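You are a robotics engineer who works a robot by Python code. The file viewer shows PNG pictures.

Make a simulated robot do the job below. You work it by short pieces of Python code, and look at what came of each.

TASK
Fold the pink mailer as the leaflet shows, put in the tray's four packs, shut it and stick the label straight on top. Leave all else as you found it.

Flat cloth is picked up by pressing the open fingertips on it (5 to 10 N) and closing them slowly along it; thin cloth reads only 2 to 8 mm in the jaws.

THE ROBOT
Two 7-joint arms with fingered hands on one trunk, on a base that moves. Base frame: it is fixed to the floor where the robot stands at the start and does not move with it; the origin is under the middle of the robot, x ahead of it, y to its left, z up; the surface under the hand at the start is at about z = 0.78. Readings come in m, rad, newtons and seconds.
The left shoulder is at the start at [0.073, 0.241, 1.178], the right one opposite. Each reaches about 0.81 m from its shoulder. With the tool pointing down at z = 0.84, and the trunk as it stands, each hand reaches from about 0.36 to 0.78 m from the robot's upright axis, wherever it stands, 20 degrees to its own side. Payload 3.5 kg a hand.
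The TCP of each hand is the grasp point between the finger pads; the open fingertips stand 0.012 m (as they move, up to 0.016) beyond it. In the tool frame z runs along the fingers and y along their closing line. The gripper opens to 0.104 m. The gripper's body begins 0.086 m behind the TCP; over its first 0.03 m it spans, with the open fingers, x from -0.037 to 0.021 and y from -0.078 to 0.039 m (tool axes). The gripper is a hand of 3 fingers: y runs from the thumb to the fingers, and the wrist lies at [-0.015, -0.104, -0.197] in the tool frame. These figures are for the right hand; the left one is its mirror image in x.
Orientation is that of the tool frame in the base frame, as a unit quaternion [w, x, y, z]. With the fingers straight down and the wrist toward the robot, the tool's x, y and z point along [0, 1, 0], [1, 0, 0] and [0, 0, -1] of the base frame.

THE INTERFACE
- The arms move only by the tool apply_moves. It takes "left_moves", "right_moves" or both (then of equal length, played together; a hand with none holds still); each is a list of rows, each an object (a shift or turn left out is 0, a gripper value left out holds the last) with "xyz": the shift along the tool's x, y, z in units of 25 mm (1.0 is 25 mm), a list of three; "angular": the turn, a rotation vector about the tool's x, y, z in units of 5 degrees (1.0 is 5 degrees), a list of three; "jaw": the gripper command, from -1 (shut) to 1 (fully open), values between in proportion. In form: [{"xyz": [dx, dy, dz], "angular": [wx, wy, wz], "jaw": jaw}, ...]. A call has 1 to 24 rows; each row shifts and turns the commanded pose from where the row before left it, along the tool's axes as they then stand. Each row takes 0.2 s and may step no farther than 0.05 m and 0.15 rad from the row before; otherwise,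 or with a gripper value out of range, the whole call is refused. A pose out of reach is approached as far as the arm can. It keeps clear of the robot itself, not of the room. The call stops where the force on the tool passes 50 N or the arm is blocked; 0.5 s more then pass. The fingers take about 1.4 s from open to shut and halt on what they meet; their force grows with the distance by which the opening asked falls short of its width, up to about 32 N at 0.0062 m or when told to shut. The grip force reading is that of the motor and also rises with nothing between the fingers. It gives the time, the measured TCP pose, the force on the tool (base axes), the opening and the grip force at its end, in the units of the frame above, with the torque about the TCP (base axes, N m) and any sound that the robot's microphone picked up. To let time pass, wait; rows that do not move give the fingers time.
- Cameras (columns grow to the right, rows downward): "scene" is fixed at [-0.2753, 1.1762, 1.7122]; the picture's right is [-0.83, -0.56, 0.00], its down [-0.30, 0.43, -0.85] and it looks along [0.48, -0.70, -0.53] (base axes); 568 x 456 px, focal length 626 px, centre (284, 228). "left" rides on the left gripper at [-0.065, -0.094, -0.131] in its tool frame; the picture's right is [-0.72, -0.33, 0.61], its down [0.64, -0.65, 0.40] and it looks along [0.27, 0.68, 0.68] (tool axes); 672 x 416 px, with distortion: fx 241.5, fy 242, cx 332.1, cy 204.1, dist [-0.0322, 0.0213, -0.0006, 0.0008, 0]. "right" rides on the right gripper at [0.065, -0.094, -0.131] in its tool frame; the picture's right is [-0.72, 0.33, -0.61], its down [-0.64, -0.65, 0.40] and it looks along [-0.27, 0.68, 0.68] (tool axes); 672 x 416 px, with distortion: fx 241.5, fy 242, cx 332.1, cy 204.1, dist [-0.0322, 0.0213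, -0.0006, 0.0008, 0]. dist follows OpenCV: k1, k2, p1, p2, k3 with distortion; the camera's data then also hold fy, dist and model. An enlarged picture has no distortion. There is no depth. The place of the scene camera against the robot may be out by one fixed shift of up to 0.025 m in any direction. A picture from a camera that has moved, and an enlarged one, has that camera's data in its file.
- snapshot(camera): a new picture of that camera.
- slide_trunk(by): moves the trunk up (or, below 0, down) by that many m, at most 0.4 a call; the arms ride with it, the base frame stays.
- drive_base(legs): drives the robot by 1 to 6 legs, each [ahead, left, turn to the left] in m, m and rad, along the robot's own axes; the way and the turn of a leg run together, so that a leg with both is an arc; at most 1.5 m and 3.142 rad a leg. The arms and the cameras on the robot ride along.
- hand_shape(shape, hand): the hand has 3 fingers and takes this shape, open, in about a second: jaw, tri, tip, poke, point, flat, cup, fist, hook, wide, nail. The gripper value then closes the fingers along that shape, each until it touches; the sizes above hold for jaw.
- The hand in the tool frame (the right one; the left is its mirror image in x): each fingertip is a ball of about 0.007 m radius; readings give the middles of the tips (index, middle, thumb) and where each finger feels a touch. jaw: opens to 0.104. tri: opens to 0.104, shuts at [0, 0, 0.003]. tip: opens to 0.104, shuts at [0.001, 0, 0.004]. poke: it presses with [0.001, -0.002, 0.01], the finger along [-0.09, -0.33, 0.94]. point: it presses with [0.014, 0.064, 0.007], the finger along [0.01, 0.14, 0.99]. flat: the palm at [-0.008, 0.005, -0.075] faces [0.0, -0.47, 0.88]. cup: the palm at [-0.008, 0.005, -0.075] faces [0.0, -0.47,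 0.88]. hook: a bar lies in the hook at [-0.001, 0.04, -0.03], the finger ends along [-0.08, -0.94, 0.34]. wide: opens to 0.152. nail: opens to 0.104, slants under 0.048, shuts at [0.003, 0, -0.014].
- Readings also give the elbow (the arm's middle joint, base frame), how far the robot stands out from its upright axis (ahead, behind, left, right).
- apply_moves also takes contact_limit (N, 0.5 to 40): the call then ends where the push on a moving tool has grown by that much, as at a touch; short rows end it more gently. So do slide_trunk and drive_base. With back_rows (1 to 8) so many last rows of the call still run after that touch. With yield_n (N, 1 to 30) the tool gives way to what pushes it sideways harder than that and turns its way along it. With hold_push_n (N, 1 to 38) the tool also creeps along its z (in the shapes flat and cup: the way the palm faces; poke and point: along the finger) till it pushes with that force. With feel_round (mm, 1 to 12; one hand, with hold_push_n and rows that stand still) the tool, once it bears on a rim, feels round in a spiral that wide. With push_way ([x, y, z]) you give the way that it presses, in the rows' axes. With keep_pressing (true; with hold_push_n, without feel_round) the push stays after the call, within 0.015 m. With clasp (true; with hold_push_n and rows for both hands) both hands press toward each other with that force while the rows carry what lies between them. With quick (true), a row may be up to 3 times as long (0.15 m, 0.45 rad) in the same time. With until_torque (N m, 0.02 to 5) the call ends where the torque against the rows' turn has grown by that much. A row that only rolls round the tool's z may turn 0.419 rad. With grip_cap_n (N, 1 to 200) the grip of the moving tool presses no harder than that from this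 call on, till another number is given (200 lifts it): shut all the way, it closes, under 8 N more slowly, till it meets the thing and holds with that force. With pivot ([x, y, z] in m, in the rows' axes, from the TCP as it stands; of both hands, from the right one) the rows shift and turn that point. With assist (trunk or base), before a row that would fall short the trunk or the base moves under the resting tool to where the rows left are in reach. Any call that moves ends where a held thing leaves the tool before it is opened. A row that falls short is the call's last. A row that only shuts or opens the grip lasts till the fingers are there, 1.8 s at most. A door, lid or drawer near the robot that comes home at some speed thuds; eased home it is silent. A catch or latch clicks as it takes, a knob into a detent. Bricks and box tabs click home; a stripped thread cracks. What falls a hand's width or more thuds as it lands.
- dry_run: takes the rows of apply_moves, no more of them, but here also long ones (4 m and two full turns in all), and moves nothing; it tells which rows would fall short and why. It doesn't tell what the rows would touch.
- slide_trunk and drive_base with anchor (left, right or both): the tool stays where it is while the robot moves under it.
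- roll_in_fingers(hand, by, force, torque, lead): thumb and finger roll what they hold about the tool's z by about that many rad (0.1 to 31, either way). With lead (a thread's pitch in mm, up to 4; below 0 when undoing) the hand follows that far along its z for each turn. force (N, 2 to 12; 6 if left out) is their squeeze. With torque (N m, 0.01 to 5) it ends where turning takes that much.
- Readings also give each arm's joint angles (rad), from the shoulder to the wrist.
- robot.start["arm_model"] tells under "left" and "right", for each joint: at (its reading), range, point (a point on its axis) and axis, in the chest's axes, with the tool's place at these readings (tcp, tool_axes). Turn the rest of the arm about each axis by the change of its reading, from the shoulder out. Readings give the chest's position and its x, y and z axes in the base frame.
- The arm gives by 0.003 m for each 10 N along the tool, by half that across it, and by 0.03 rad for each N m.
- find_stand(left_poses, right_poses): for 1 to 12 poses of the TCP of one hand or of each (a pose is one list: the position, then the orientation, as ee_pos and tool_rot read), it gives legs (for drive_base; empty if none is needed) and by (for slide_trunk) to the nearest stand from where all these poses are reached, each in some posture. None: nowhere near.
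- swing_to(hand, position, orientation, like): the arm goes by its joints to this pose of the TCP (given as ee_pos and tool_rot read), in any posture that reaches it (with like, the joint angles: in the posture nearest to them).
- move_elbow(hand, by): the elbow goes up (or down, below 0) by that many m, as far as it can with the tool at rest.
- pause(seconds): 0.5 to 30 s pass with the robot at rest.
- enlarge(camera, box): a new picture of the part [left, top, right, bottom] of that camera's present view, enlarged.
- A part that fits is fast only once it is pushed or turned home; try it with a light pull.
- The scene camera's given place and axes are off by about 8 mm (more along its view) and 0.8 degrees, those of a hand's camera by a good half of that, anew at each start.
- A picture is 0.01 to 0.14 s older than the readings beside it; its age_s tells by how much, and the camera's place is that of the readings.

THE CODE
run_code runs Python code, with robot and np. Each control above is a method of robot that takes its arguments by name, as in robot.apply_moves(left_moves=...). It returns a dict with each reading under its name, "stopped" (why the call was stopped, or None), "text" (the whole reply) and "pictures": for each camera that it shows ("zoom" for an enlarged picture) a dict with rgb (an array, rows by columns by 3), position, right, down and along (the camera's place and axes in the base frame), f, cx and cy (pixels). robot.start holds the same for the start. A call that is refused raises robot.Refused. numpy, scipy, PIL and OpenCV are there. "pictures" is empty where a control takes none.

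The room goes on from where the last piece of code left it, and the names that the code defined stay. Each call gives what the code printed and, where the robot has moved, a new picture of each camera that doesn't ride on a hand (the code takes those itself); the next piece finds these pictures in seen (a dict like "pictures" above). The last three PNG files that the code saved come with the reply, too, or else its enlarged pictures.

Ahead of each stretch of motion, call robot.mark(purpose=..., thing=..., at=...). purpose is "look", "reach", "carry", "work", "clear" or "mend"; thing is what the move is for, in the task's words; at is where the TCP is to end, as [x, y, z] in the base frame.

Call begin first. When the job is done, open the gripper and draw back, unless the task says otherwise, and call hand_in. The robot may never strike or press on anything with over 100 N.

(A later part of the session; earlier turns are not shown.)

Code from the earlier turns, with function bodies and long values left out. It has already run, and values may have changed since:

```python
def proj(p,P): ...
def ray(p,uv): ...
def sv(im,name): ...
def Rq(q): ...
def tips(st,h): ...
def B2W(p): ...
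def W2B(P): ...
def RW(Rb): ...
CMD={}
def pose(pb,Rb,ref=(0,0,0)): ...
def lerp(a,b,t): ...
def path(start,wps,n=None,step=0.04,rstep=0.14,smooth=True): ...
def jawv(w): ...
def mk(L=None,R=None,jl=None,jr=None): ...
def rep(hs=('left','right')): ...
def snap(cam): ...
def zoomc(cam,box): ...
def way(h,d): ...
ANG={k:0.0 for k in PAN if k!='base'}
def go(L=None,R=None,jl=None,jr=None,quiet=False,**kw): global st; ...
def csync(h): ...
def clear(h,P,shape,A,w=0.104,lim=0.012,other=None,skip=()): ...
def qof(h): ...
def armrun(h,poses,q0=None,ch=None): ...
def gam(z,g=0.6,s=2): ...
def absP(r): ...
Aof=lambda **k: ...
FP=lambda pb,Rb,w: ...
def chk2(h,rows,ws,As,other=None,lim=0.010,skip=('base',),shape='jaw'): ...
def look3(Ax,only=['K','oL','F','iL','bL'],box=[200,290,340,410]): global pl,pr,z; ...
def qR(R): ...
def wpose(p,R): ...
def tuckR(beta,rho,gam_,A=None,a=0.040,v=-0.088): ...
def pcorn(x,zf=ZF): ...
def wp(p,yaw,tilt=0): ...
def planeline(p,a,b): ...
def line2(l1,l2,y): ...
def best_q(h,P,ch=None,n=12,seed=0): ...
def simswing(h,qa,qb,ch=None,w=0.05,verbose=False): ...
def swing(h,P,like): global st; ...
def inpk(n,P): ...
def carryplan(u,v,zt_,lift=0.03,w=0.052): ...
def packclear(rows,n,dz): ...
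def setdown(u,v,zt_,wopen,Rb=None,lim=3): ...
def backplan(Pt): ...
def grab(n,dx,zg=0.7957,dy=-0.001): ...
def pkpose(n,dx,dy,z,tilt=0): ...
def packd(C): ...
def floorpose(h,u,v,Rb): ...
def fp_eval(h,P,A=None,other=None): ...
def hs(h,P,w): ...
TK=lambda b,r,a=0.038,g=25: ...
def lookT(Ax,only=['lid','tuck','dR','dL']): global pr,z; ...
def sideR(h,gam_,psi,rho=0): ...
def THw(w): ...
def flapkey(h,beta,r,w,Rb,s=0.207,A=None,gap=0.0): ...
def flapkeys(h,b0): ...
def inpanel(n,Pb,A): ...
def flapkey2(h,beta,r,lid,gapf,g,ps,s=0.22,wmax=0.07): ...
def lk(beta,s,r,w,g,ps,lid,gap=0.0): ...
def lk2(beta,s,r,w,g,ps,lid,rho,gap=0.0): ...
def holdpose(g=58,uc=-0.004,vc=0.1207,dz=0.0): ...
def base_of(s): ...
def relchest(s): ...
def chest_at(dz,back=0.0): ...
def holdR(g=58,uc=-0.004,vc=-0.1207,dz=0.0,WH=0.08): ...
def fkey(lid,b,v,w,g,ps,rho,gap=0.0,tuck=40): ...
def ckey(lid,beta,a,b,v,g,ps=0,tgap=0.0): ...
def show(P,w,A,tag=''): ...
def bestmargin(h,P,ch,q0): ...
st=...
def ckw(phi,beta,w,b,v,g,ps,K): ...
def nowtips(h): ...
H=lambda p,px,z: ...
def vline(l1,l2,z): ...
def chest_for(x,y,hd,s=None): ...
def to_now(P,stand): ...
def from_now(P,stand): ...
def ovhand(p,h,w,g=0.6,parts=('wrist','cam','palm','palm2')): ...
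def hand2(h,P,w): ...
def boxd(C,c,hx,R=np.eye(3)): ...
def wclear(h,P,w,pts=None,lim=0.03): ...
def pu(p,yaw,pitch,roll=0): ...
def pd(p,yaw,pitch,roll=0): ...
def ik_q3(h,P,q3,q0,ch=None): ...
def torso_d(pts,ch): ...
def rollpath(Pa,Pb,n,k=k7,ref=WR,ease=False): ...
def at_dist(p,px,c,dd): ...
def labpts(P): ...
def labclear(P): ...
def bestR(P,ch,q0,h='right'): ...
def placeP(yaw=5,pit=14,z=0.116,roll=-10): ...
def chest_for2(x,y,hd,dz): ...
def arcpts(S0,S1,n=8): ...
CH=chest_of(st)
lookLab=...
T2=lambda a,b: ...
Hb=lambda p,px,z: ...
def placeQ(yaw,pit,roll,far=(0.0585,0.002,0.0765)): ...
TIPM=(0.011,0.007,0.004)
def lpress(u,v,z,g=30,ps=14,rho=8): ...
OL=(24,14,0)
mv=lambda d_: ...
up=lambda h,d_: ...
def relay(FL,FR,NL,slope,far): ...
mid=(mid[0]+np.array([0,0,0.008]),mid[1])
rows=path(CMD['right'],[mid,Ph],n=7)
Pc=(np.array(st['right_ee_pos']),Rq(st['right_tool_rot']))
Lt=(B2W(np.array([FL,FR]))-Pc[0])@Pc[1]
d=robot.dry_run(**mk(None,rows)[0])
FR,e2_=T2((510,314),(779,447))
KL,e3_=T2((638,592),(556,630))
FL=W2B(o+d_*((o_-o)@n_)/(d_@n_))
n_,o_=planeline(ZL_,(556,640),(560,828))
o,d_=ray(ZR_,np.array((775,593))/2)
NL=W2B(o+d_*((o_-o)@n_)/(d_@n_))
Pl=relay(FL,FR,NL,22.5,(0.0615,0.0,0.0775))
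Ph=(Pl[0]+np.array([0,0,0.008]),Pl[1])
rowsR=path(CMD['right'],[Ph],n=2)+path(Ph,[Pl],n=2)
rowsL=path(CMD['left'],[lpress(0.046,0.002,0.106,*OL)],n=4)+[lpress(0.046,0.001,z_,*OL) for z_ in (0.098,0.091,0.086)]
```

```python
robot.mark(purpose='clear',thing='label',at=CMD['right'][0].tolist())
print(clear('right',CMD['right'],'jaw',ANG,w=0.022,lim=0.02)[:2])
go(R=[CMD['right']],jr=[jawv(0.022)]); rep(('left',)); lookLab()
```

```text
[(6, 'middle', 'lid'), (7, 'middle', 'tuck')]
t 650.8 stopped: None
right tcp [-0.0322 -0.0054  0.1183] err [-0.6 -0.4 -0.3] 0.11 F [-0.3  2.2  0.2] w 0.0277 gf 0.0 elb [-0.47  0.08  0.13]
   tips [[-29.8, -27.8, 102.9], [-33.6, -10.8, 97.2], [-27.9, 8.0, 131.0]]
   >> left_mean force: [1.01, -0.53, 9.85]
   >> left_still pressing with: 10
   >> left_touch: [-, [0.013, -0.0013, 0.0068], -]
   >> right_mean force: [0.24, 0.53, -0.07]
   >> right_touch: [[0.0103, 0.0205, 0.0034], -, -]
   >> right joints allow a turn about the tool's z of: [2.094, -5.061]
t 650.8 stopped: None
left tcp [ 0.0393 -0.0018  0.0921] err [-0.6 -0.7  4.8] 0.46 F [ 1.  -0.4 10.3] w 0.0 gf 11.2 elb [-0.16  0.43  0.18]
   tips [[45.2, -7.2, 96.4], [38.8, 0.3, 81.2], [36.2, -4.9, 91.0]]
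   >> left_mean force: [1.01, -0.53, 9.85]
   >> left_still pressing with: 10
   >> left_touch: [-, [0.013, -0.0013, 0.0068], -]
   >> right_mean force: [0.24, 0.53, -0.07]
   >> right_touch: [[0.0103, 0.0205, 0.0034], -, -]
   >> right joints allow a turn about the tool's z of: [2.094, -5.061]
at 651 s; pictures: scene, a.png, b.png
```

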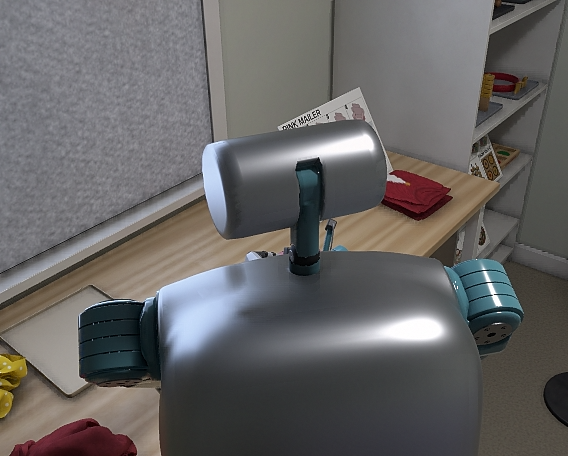

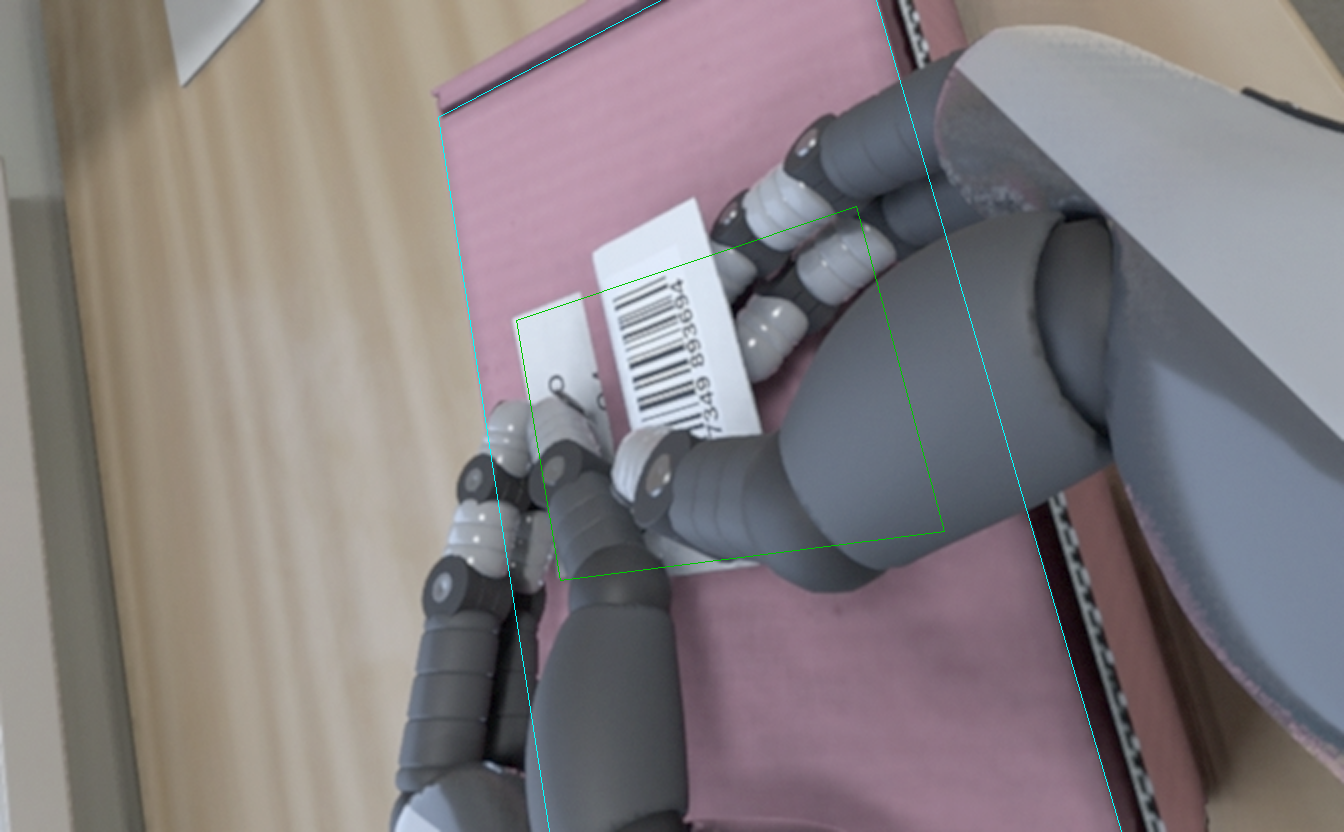

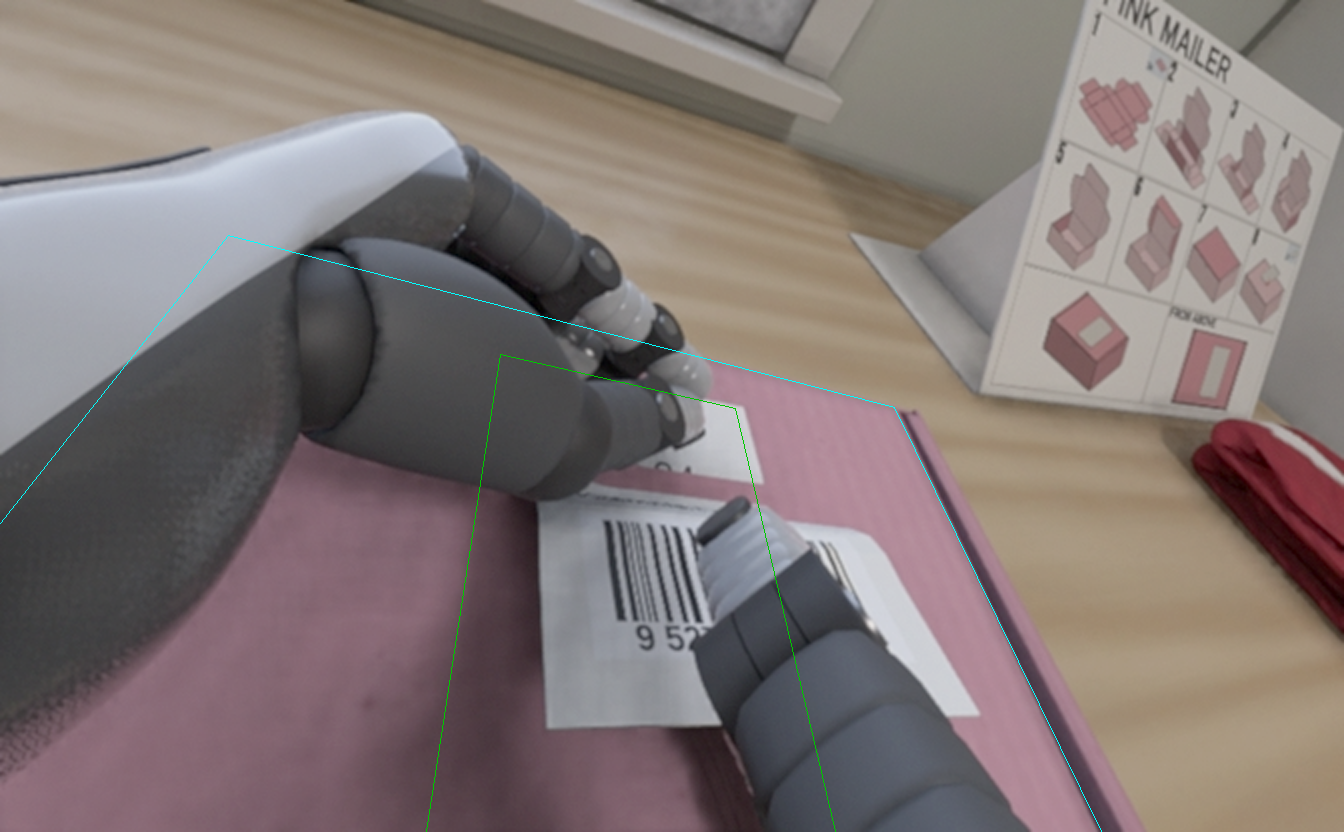

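```python
IX=lambda w: np.array([0.0056,0.007+0.0515*w/0.104,0.004])
def ixpose(p,yaw,pit,roll,w): return pose(p,pu((0,0,0),yaw,pit,roll)[1],IX(w))
HL=hand2('left',CMD['left'],0.0); HLb=(W2B(HL[0]),HL[1],HL[2])
A_=Aof(lid=91.5)
for yaw,pit,roll in ((4,25,-15),(4,20,-20),(4,28,-20),(0,25,-15),(8,22,-12)):
    P=ixpose((-0.052,-0.018,0.089),yaw,pit,roll,0.104); print(yaw,pit,roll,np.round(W2B(P[0]),3),bestR(P,CH,qof('right')),clear('right',P,'jaw',A_,w=0.104,lim=0.012,other=HLb)[:4])
Zb_=zoomc('left',[290,230,450,380]); sv(gam(Zb_,0.8,2),'b.png')
```

```text
4 25 -15 [-0.034  0.004  0.141] (0.12, 0.027, array([ 0.76,  0.11, -0.48,  1.69,  0.29, -1.67,  2.88]), 0.0) [(6, 'middle', 'lid'), (9, 'middle', 'F'), (10, 'middle', 'tuck'), (11, 'index', 'lid')]
4 20 -20 [-0.039  0.008  0.14 ] (0.14, 0.03, array([ 0.68,  0.14, -0.5 ,  1.79,  0.23, -1.56,  2.86]), 0.0) [(5, 'middle', 'lid'), (6, 'middle', 'F'), (7, 'middle', 'tuck'), (11, 'index', 'lid')]
4 28 -20 [-0.032  0.009  0.138] (0.13, 0.029, array([ 0.8 ,  0.12, -0.55,  1.67,  0.27, -1.69,  2.87]), 0.0) [(5, 'middle', 'lid'), (8, 'middle', 'F'), (10, 'middle', 'tuck'), (11, 'index', 'lid')]
0 25 -15 [-0.032  0.003  0.141] (0.08, 0.019, array([ 0.75,  0.06, -0.46,  1.69,  0.21, -1.68,  2.92]), 0.0) [(6, 'middle', 'lid'), (10, 'middle', 'F'), (10, 'middle', 'tuck'), (11, 'index', 'lid')]
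8 22 -12 [-0.037  0.002  0.142] (0.15, 0.034, array([ 0.74,  0.15, -0.45,  1.72,  0.4 , -1.61,  2.85]), 0.0) [(7, 'middle', 'lid'), (8, 'middle', 'F'), (9, 'middle', 'tuck'), (11, 'index', 'lid')]
at 651 s; pictures: b.png
```

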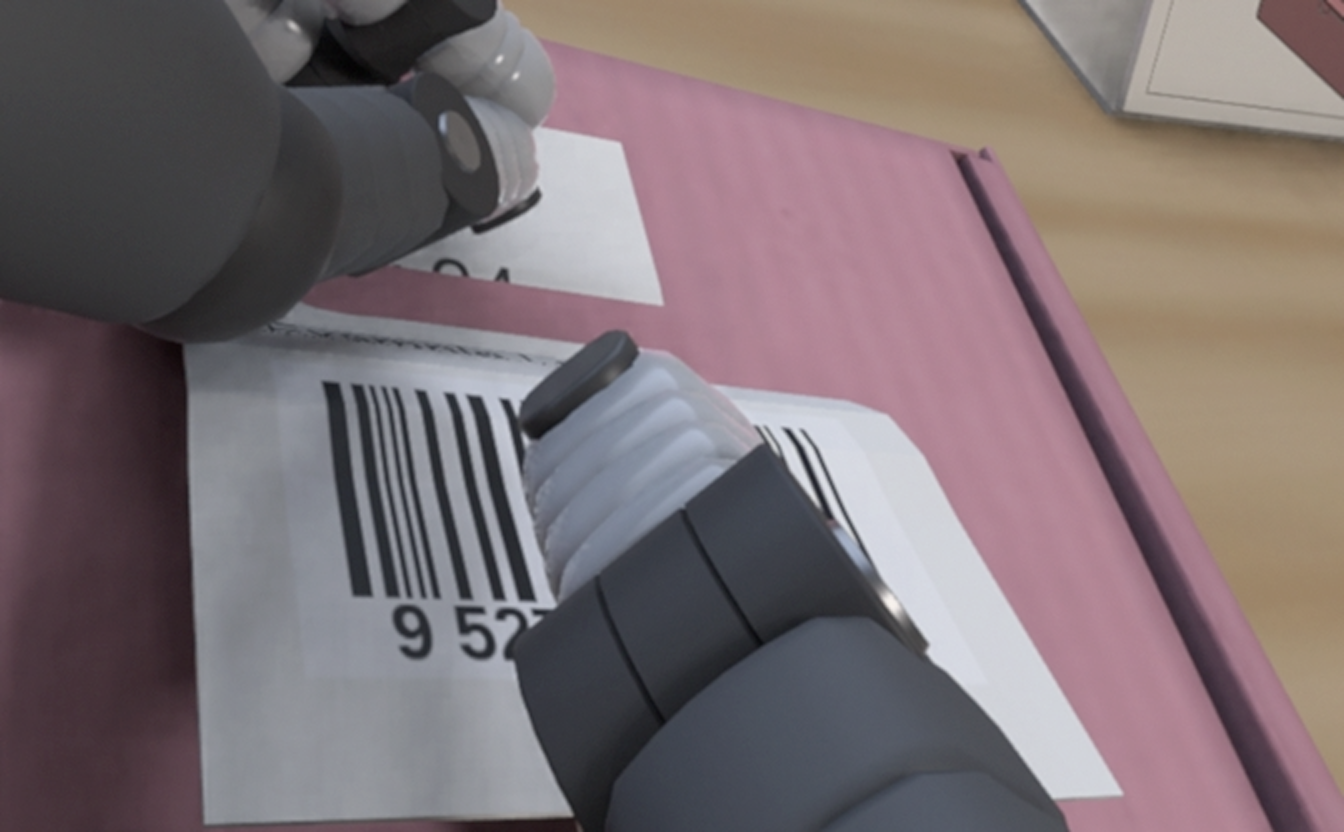

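```python
import inspect
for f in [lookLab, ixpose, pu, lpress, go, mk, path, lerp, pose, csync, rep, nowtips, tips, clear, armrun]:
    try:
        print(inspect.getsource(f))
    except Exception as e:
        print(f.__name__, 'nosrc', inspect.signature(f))
lookLab()
print({k:(np.round(v,3).tolist() if isinstance(v,(list,np.ndarray)) else v) for k,v in st.items() if k not in ('pictures','text')})
```

```text
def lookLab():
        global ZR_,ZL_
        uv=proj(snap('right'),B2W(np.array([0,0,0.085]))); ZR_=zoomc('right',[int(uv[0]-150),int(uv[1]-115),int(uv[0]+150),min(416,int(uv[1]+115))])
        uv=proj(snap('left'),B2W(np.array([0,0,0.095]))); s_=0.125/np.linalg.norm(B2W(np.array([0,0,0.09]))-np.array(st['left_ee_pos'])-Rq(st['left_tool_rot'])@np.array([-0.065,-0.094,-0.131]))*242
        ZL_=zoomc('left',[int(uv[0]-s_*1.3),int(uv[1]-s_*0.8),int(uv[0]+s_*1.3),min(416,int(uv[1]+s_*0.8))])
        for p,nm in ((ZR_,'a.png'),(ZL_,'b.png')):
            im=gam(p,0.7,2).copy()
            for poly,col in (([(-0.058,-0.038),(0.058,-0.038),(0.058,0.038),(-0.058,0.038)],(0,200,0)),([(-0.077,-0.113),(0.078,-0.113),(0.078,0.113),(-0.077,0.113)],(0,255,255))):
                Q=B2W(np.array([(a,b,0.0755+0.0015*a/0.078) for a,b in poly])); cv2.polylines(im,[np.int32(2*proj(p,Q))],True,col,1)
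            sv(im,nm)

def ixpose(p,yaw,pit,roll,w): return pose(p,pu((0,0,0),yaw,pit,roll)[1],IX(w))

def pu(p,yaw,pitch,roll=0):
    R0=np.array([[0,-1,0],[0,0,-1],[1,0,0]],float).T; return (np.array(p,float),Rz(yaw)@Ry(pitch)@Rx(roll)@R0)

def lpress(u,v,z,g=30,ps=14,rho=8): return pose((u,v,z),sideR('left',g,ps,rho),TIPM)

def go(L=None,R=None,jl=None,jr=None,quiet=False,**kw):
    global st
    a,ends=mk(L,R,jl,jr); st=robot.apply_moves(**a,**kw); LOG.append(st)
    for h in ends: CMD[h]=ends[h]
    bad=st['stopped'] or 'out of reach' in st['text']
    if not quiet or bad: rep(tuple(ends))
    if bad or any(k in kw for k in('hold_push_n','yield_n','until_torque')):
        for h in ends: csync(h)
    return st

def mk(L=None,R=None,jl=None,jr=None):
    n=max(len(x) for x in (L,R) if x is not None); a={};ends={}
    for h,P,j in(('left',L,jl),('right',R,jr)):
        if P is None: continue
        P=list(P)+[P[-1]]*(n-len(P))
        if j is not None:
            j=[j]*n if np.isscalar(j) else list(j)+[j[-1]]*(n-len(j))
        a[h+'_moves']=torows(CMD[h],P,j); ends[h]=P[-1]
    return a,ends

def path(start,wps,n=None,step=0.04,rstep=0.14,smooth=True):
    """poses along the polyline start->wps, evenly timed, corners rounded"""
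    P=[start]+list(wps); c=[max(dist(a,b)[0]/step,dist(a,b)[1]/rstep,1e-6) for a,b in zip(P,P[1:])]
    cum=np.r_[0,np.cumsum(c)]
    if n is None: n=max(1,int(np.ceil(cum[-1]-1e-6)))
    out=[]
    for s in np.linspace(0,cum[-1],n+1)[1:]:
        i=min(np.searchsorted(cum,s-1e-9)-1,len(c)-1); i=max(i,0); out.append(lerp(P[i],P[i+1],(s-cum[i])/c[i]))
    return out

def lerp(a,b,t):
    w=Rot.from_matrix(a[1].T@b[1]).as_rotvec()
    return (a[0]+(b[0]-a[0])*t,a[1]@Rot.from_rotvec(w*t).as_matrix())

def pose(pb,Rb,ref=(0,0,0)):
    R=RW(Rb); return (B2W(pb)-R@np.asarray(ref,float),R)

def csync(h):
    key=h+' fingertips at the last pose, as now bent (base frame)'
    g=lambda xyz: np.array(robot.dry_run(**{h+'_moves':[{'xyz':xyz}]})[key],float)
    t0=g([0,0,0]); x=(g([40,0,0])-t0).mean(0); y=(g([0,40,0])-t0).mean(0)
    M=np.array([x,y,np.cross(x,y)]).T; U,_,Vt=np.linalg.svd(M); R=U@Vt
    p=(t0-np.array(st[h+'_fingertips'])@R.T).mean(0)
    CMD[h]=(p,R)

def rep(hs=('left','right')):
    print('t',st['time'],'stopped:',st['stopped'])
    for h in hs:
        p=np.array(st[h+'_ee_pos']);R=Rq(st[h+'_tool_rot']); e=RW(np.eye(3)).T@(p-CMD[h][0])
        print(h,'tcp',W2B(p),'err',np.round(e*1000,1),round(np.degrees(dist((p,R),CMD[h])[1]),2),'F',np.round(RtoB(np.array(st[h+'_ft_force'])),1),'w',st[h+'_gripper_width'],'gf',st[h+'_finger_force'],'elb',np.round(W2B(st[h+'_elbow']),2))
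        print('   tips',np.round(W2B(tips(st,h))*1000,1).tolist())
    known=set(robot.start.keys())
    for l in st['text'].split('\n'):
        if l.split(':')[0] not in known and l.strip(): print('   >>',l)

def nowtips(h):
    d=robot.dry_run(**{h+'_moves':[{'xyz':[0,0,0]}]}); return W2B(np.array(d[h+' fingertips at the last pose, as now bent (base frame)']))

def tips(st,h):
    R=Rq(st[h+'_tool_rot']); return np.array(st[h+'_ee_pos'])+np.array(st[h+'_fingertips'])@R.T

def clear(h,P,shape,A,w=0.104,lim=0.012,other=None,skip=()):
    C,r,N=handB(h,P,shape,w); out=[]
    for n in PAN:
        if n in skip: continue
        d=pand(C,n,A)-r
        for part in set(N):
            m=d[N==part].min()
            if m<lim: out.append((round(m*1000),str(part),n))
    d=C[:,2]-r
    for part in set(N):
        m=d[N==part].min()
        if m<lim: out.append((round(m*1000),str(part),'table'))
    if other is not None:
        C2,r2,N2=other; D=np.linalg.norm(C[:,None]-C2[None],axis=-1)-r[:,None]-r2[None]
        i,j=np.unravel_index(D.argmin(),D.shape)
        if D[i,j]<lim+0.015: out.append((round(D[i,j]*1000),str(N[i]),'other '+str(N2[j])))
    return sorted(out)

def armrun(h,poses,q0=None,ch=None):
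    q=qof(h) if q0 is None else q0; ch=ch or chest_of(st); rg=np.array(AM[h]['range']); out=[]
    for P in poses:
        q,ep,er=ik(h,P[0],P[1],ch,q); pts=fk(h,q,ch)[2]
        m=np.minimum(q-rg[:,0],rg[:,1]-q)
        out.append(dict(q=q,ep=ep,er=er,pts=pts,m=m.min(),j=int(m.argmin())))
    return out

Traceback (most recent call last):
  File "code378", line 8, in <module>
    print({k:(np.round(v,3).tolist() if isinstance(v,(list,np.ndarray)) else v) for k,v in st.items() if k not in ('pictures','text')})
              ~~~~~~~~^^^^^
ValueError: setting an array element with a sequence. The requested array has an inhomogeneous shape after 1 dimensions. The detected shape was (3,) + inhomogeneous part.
at 651 s; pictures: a.png, b.png
```

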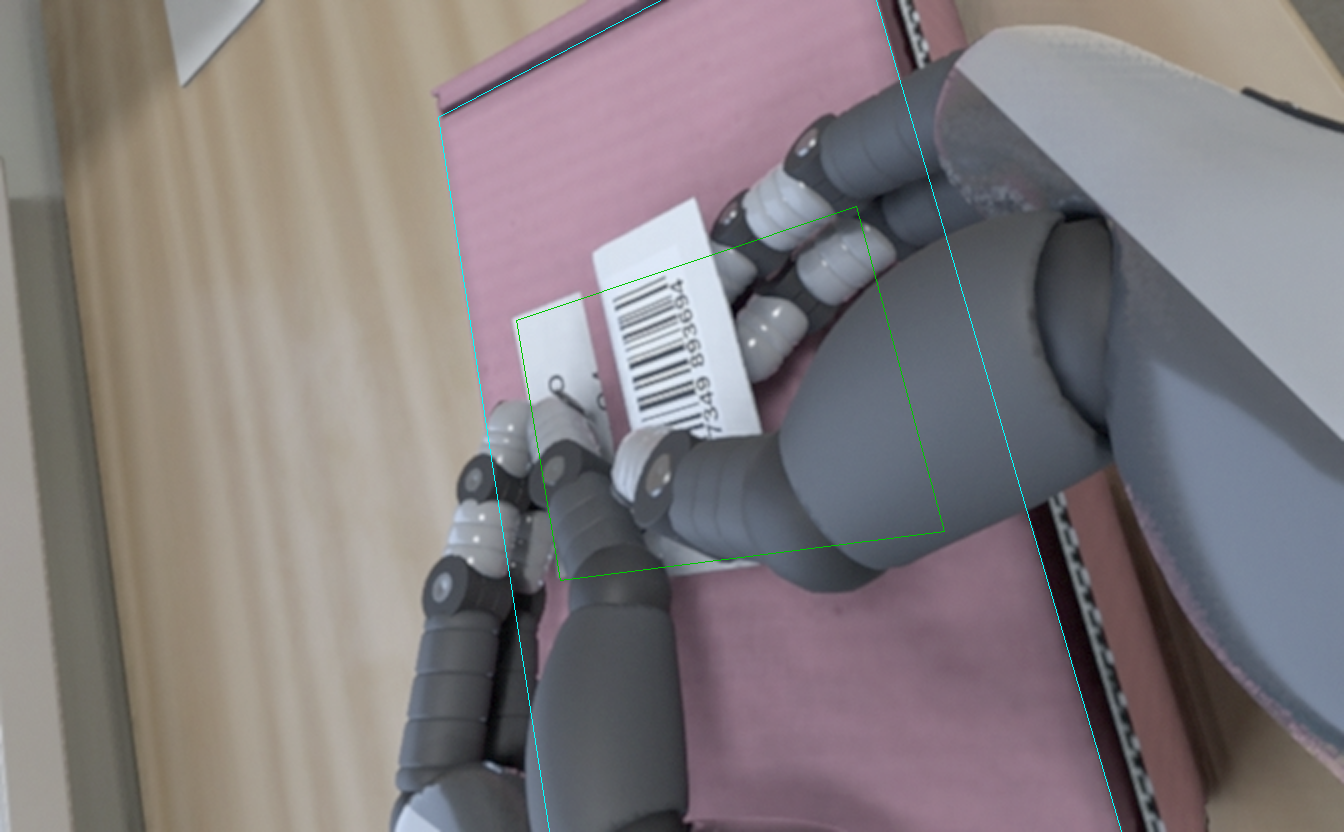

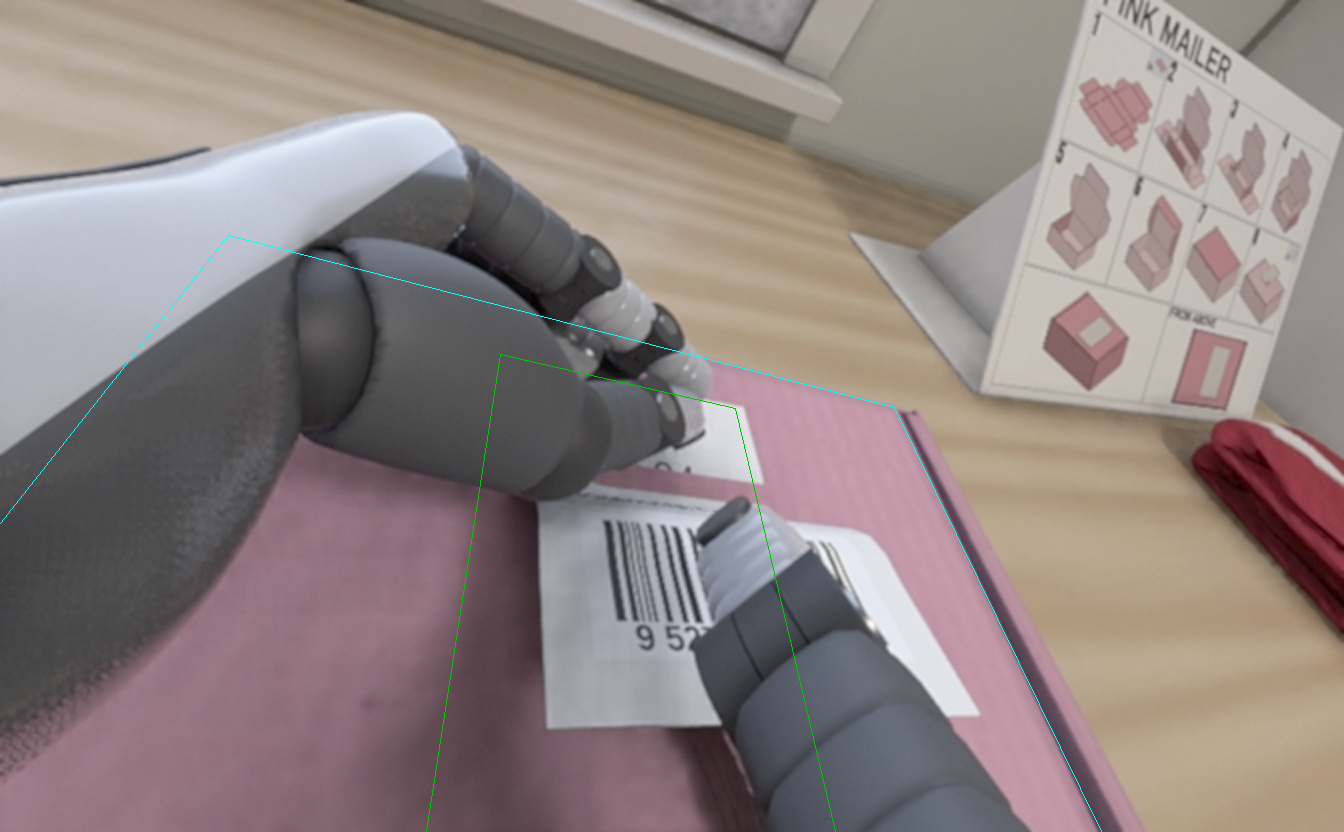

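```python
csync('left'); csync('right'); rep()
print({k:st[k] for k in st if 'touch' in k})
print(ANG)
T=ixpose((-0.052,-0.018,0.089),6,23,-18,0.104)
P=path(CMD['right'],[T],n=8)
ws=np.linspace(0.022,0.104,9)[1:]
for p,w,a in zip(P,ws,armrun('right',P)):
    ix=W2B(p[0]+p[1]@IX(w))
    print(np.round(ix*1000,1), round(w,3), round(a['m'],2),a['j'],np.round(a['q'],2))
```

```text
t 650.8 stopped: None
left tcp [ 0.0393 -0.0018  0.0921] err [-0.6 -0.7  5.2] 0.45 F [ 1.  -0.4 10.3] w 0.0 gf 11.2 elb [-0.16  0.43  0.18]
   tips [[45.2, -7.2, 96.4], [38.8, 0.3, 81.2], [36.2, -4.9, 91.0]]
right tcp [-0.0322 -0.0054  0.1183] err [-0.4 -0.7  0.1] 0.16 F [-0.3  2.2  0.2] w 0.0277 gf 0.0 elb [-0.47  0.08  0.13]
   tips [[-29.8, -27.8, 102.9], [-33.6, -10.8, 97.2], [-27.9, 8.0, 131.0]]
   >> left_mean force: [1.01, -0.53, 9.85]
   >> left_still pressing with: 10
   >> left_touch: [-, [0.013, -0.0013, 0.0068], -]
   >> right_mean force: [0.24, 0.53, -0.07]
   >> right_touch: [[0.0103, 0.0205, 0.0034], -, -]
   >> right joints allow a turn about the tool's z of: [2.094, -5.061]
{'left_touch': [None, [0.013, -0.0013, 0.0068], None], 'right_touch': [[0.0103, 0.0205, 0.0034], None, None]}
{'F': 84.3, 'K': 91, 'lid': 90.3, 'tuck': 90, 'eFL': 89, 'eKL': 89, 'dL': 102, 'oL': 91, 'bL': 88, 'iL': 92, 'eFR': 89, 'eKR': 89, 'dR': 101, 'oR': 91.5, 'bR': 86, 'iR': 94}
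[-30.8 -22.4 106.6] 0.032 0.45 6 [ 0.52  0.09 -0.46  1.77 -0.06 -1.27  2.56]
[-33.  -23.3 104.5] 0.042 0.44 6 [ 0.54  0.07 -0.44  1.77 -0.03 -1.33  2.56]
[-35.5 -23.8 102.2] 0.053 0.43 6 [ 0.56  0.05 -0.42  1.77 -0.   -1.39  2.57]
[-38.3 -23.7  99.7] 0.063 0.42 6 [ 0.57  0.03 -0.4   1.77  0.02 -1.45  2.58]
[-41.3 -23.1  97.1] 0.073 0.41 6 [ 0.59  0.01 -0.38  1.76  0.05 -1.5   2.59]
[-44.6 -22.   94.4] 0.083 0.4 6 [ 0.61 -0.   -0.36  1.76  0.08 -1.55  2.6 ]
[-48.2 -20.3  91.7] 0.094 0.38 1 [ 0.64 -0.02 -0.33  1.74  0.1  -1.61  2.62]
[-52. -18.  89.] 0.104 0.35 5 [ 0.66 -0.04 -0.31  1.73  0.12 -1.66  2.63]
at 651 s; pictures: scene
```

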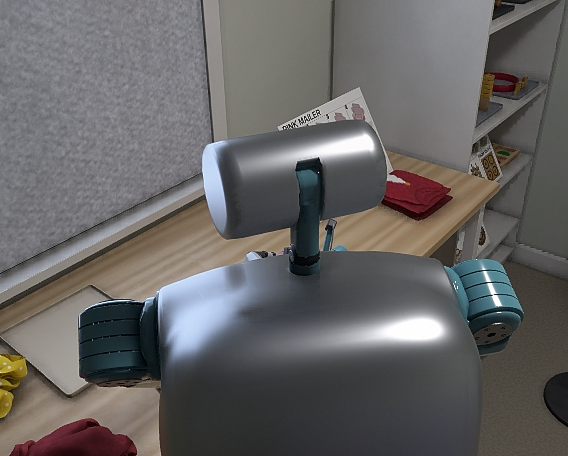

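```python
print(st['right_fingertips'])
ix0=np.array(st['right_fingertips'][0]); p0=W2B(CMD['right'][0]+CMD['right'][1]@ix0); print(p0)
T=ixpose((-0.054,-0.019,0.091),6,23,-18,0.104)
n=8
Rs=[lerp(CMD['right'],T,t)[1] for t in np.linspace(0,1,n+1)[1:]]
ws=np.linspace(0.03,0.104,n+1)[1:]
p1=np.array([-0.054,-0.019,0.091])
P=[]
for k,(R_,w) in enumerate(zip(Rs,ws)):
    t=(k+1)/n
    ixk=IX(w); ixk[1]=max(ixk[1],ix0[1])
    P.append((B2W(p0+(p1-p0)*t)-R_@ixk,R_))
A=dict(ANG)
oth=None
Lc=hand2('left',CMD['left'],0.0)
for p,w in zip(P,ws):
    C,r,N=hand2('right',p,w); Cb=W2B(C)
    m=(np.abs(Cb[:,1])<0.125+r)&(Cb[:,0]>-0.085-r)&(Cb[:,0]<0.085)
    z=(Cb[:,2]-r-0.076); i=np.where(m)[0][z[m].argmin()]
    D=np.linalg.norm(C[:,None]-Lc[0][None],axis=-1)-r[:,None]-Lc[1][None]; a,b=np.unravel_index(D.argmin(),D.shape)
    print(np.round(W2B(p[0])*1000),round(w,3),'lid',round(z[i]*1000),N[i],'table',round((Cb[:,2]-r).min()*1000),'other',round(D[a,b]*1000),N[a],Lc[2][b])
print(robot.dry_run(**mk(None,P)[0])['text'][:600])
```

```text
[[0.0061, 0.0262, 0.0044], [-0.0106, 0.0187, 0.0036], [0.0, -0.0189, 0.002]]
[-0.0294 -0.0271  0.1029]
[-34.  -5. 118.] 0.039 lid 0 middle table 76 other 25 thumb thumb
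[-35.  -2. 121.] 0.048 lid 2 middle table 78 other 26 thumb thumb
[-36.   1. 125.] 0.058 lid 2 middle table 78 other 28 thumb thumb
[-37.   3. 128.] 0.067 lid 2 middle table 78 other 28 thumb cam
[-38.   4. 132.] 0.076 lid 2 middle table 78 other 25 thumb cam
[-39.   6. 135.] 0.085 lid 3 middle table 79 other 24 thumb cam
[-39.   6. 139.] 0.095 lid 3 middle table 79 other 24 thumb cam
[-39.   6. 142.] 0.104 lid 3 middle table 79 other 25 thumb cam
every row is in reach
right fingertips at the last pose, as now bent (base frame): [[0.35, 0.182, 0.9], [0.353, 0.2, 0.901], [0.367, 0.199, 0.938]]
at 651 s; pictures: scene
```

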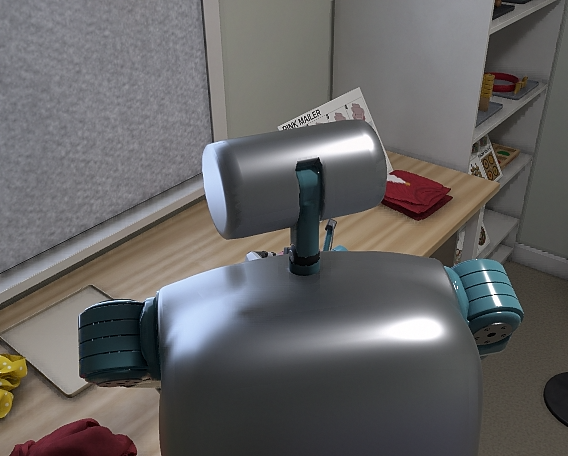

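```python
p1=np.array([-0.054,-0.019,0.093])
P=[]
for k,(R_,w) in enumerate(zip(Rs,ws)):
    t=(k+1)/n
    ixk=IX(w); ixk[1]=max(ixk[1],ix0[1])
    P.append((B2W(p0+(p1-p0)*t+np.array([0,0,0.002*np.sin(np.pi*min(1,t*1.0))]))-R_@ixk,R_))
robot.mark(purpose='mend',thing='label',at=P[-1][0].tolist())
go(R=P,jr=[jawv(w) for w in ws],contact_limit=5)
rep(('left',))
lookLab()
```

```text
t 652.9 stopped: None
right tcp [-0.0395  0.0068  0.1449] err [-0.3  0.7  0.7] 0.11 F [-0.9  0.1 -0.7] w 0.098 gf 0.0 elb [-0.42  0.08  0.16]
   tips [[-54.1, -19.1, 95.6], [-57.9, -2.5, 89.1], [-17.9, 27.3, 195.9]]
   >> left_still pressing with: 10
   >> left_touch: [-, [0.0131, -0.0021, 0.0069], -]
   >> right joints allow a turn about the tool's z of: [1.222, -5.061]
t 652.9 stopped: None
left tcp [ 0.0393 -0.0018  0.0921] err [-0.6 -0.7  5.2] 0.45 F [ 1.3 -0.1 10.8] w 0.0 gf 12.1 elb [-0.16  0.43  0.18]
   tips [[45.2, -7.2, 96.4], [38.8, 0.3, 81.2], [36.2, -4.9, 91.0]]
   >> left_still pressing with: 10
   >> left_touch: [-, [0.0131, -0.0021, 0.0069], -]
   >> right joints allow a turn about the tool's z of: [1.222, -5.061]
at 653 s; pictures: scene, a.png, b.png
```

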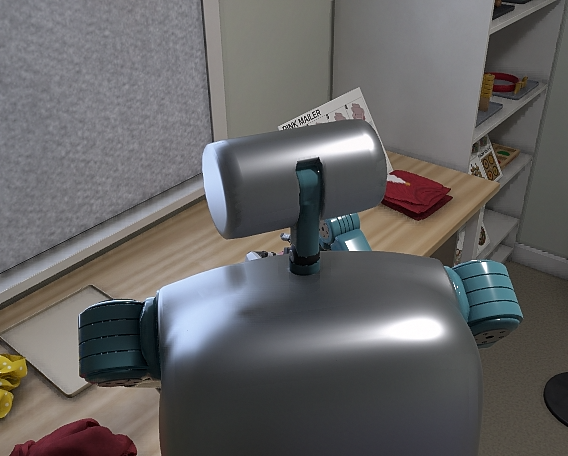

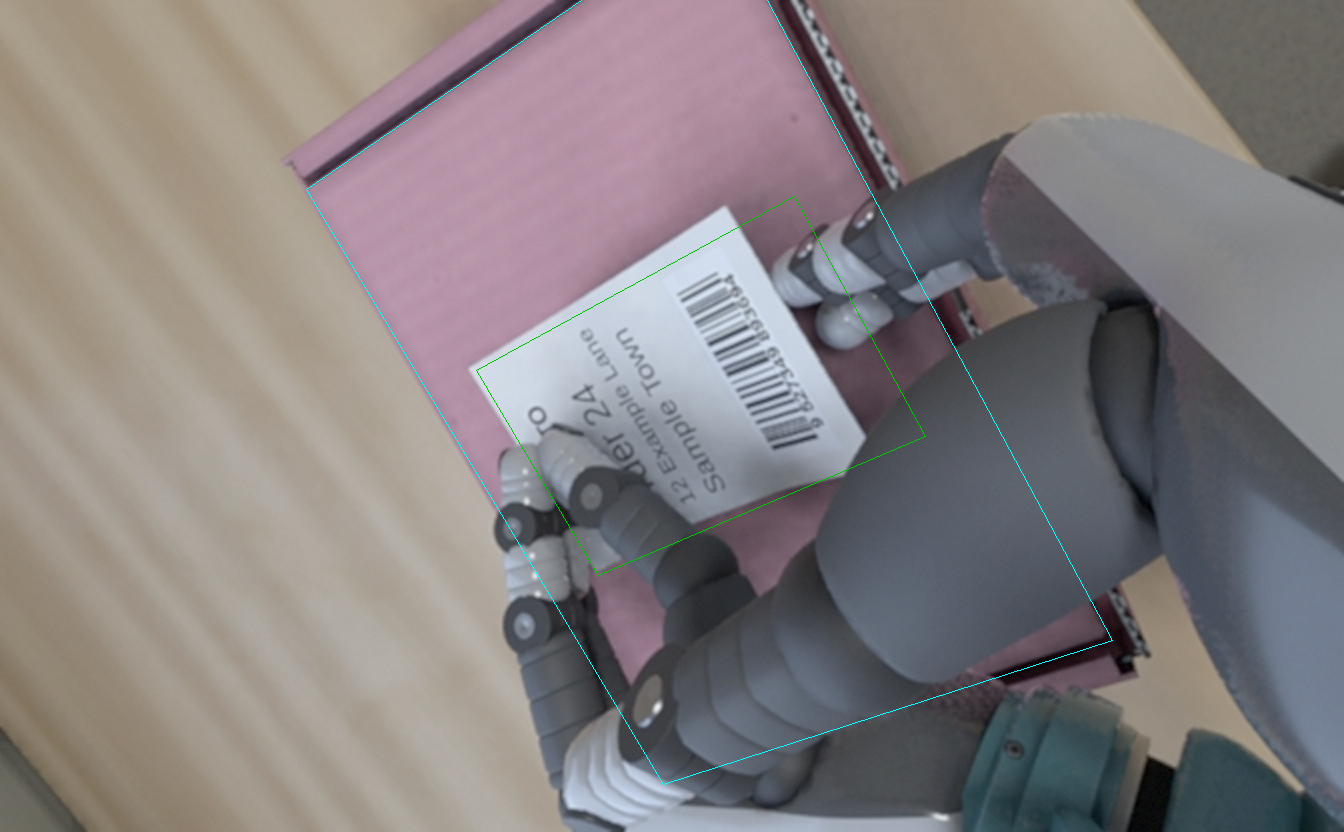

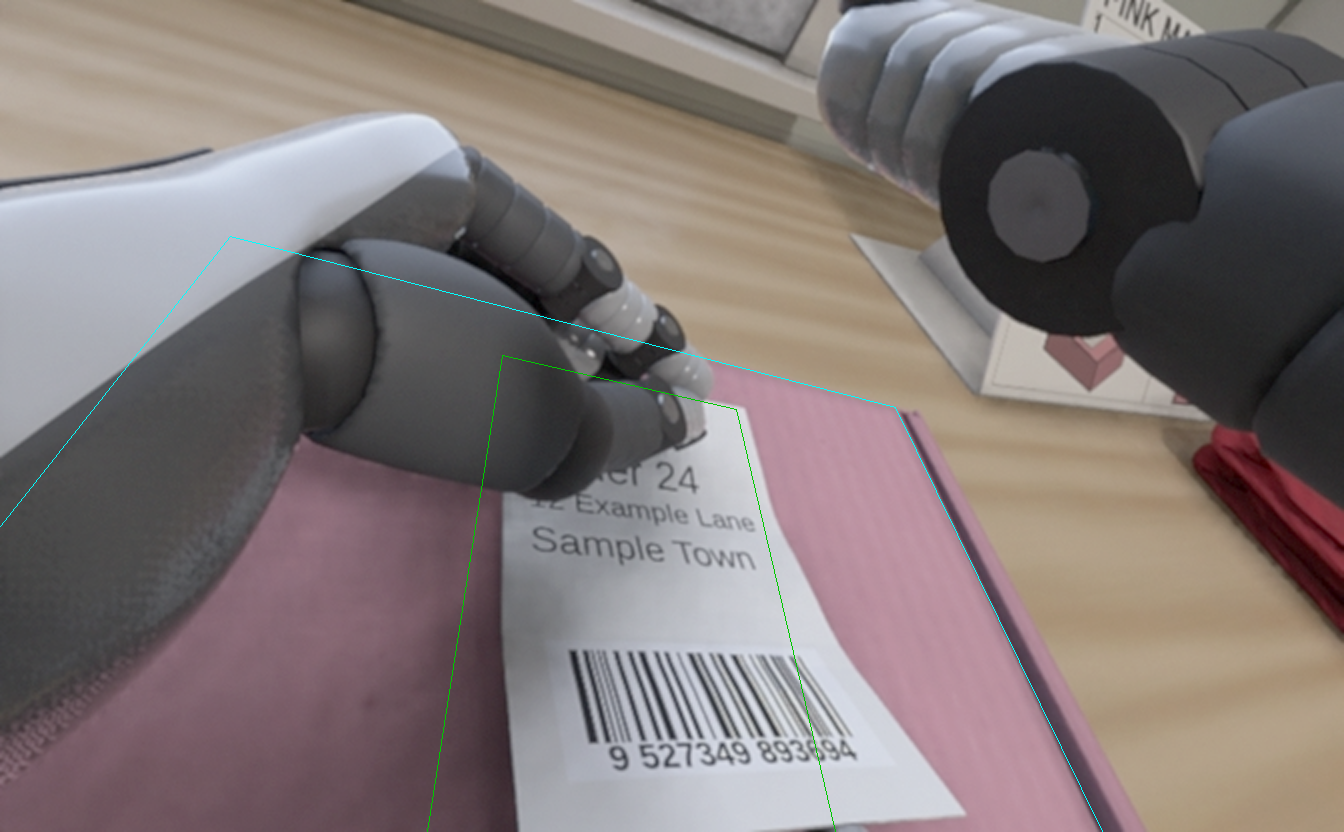

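```python
T=(CMD['right'][0]+RW(np.eye(3))@np.array([-0.028,0,-0.002]),CMD['right'][1])
P=path(CMD['right'],[T],n=7)
a=armrun('right',P); print([round(x['m'],2) for x in a])
robot.mark(purpose='clear',thing='label',at=T[0].tolist())
go(R=P,contact_limit=4)
rep(('left',))
lookLab()
```

```text
[np.float64(0.33), np.float64(0.33), np.float64(0.32), np.float64(0.31), np.float64(0.31), np.float64(0.3), np.float64(0.3)]
t 654.9 stopped: None
right tcp [-0.0673  0.0061  0.1432] err [-0.2  0.   1. ] 0.11 F [ 0.  -0.2 -0.7] w 0.0983 gf 0.1 elb [-0.44  0.09  0.14]
   tips [[-82.0, -19.9, 93.9], [-85.9, -4.1, 87.0], [-45.8, 26.5, 194.2]]
   >> left_still pressing with: 10
   >> left_touch: [-, [0.0134, -0.0013, 0.0062], -]
   >> right joints allow a turn about the tool's z of: [1.047, -5.061]
t 654.9 stopped: None
left tcp [ 0.0393 -0.0018  0.0921] err [-0.6 -0.7  5.2] 0.45 F [ 0.2 -0.6  9.5] w 0.0 gf 12.1 elb [-0.16  0.43  0.18]
   tips [[45.2, -7.2, 96.4], [38.8, 0.3, 81.2], [36.2, -4.9, 91.0]]
   >> left_still pressing with: 10
   >> left_touch: [-, [0.0134, -0.0013, 0.0062], -]
   >> right joints allow a turn about the tool's z of: [1.047, -5.061]
at 655 s; pictures: scene, a.png, b.png
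```

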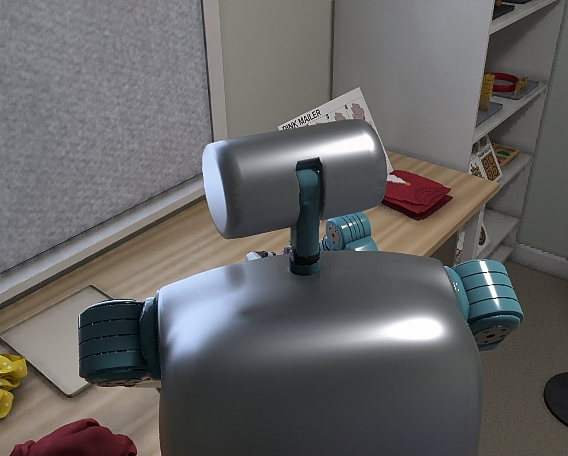

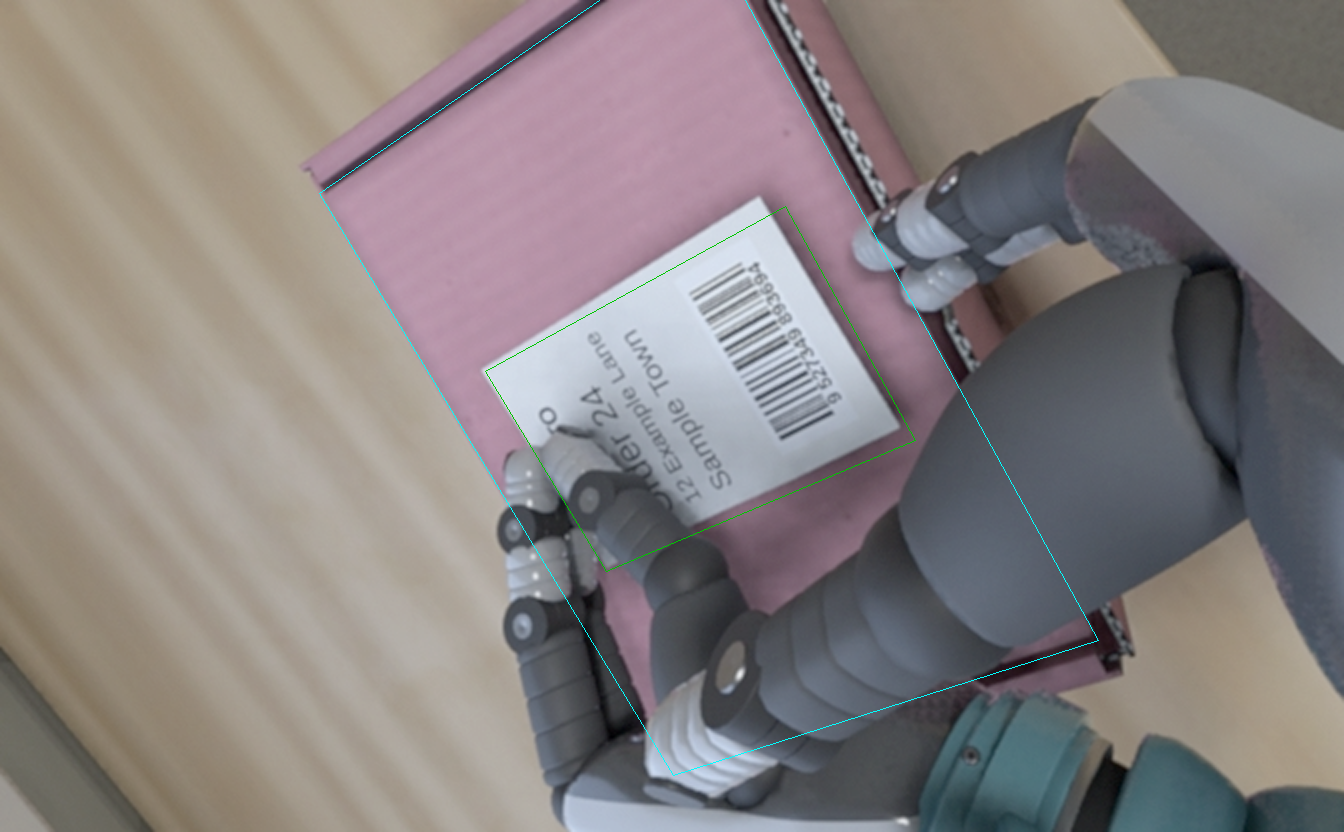

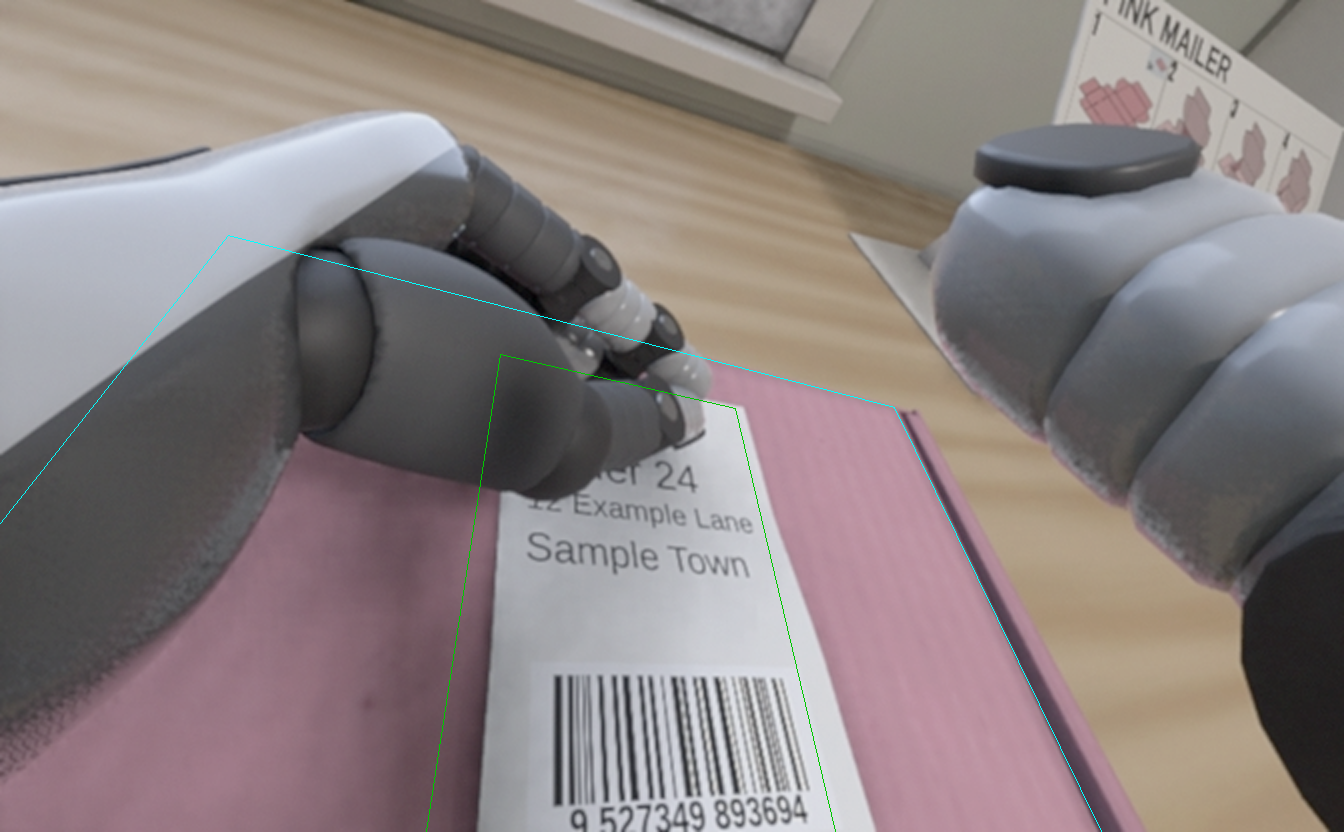

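```python
print(TIPM)
pl=snap('left'); pr=snap('right')
uv=proj(pl,B2W(np.array([-0.01,0,0.08]))); print(uv)
ZL_=zoomc('left',[int(uv[0]-190),200,int(uv[0]+190),416])
sv(gam(ZL_,0.7,2),'b.png'); sv(gam(ZR_,0.7,2),'a.png'); sv(gam(pr,0.7,2),'c.png')
```

```text
(0.011, 0.007, 0.004)
[324.6817 334.6553]
at 655 s; pictures: b.png, a.png, c.png
```

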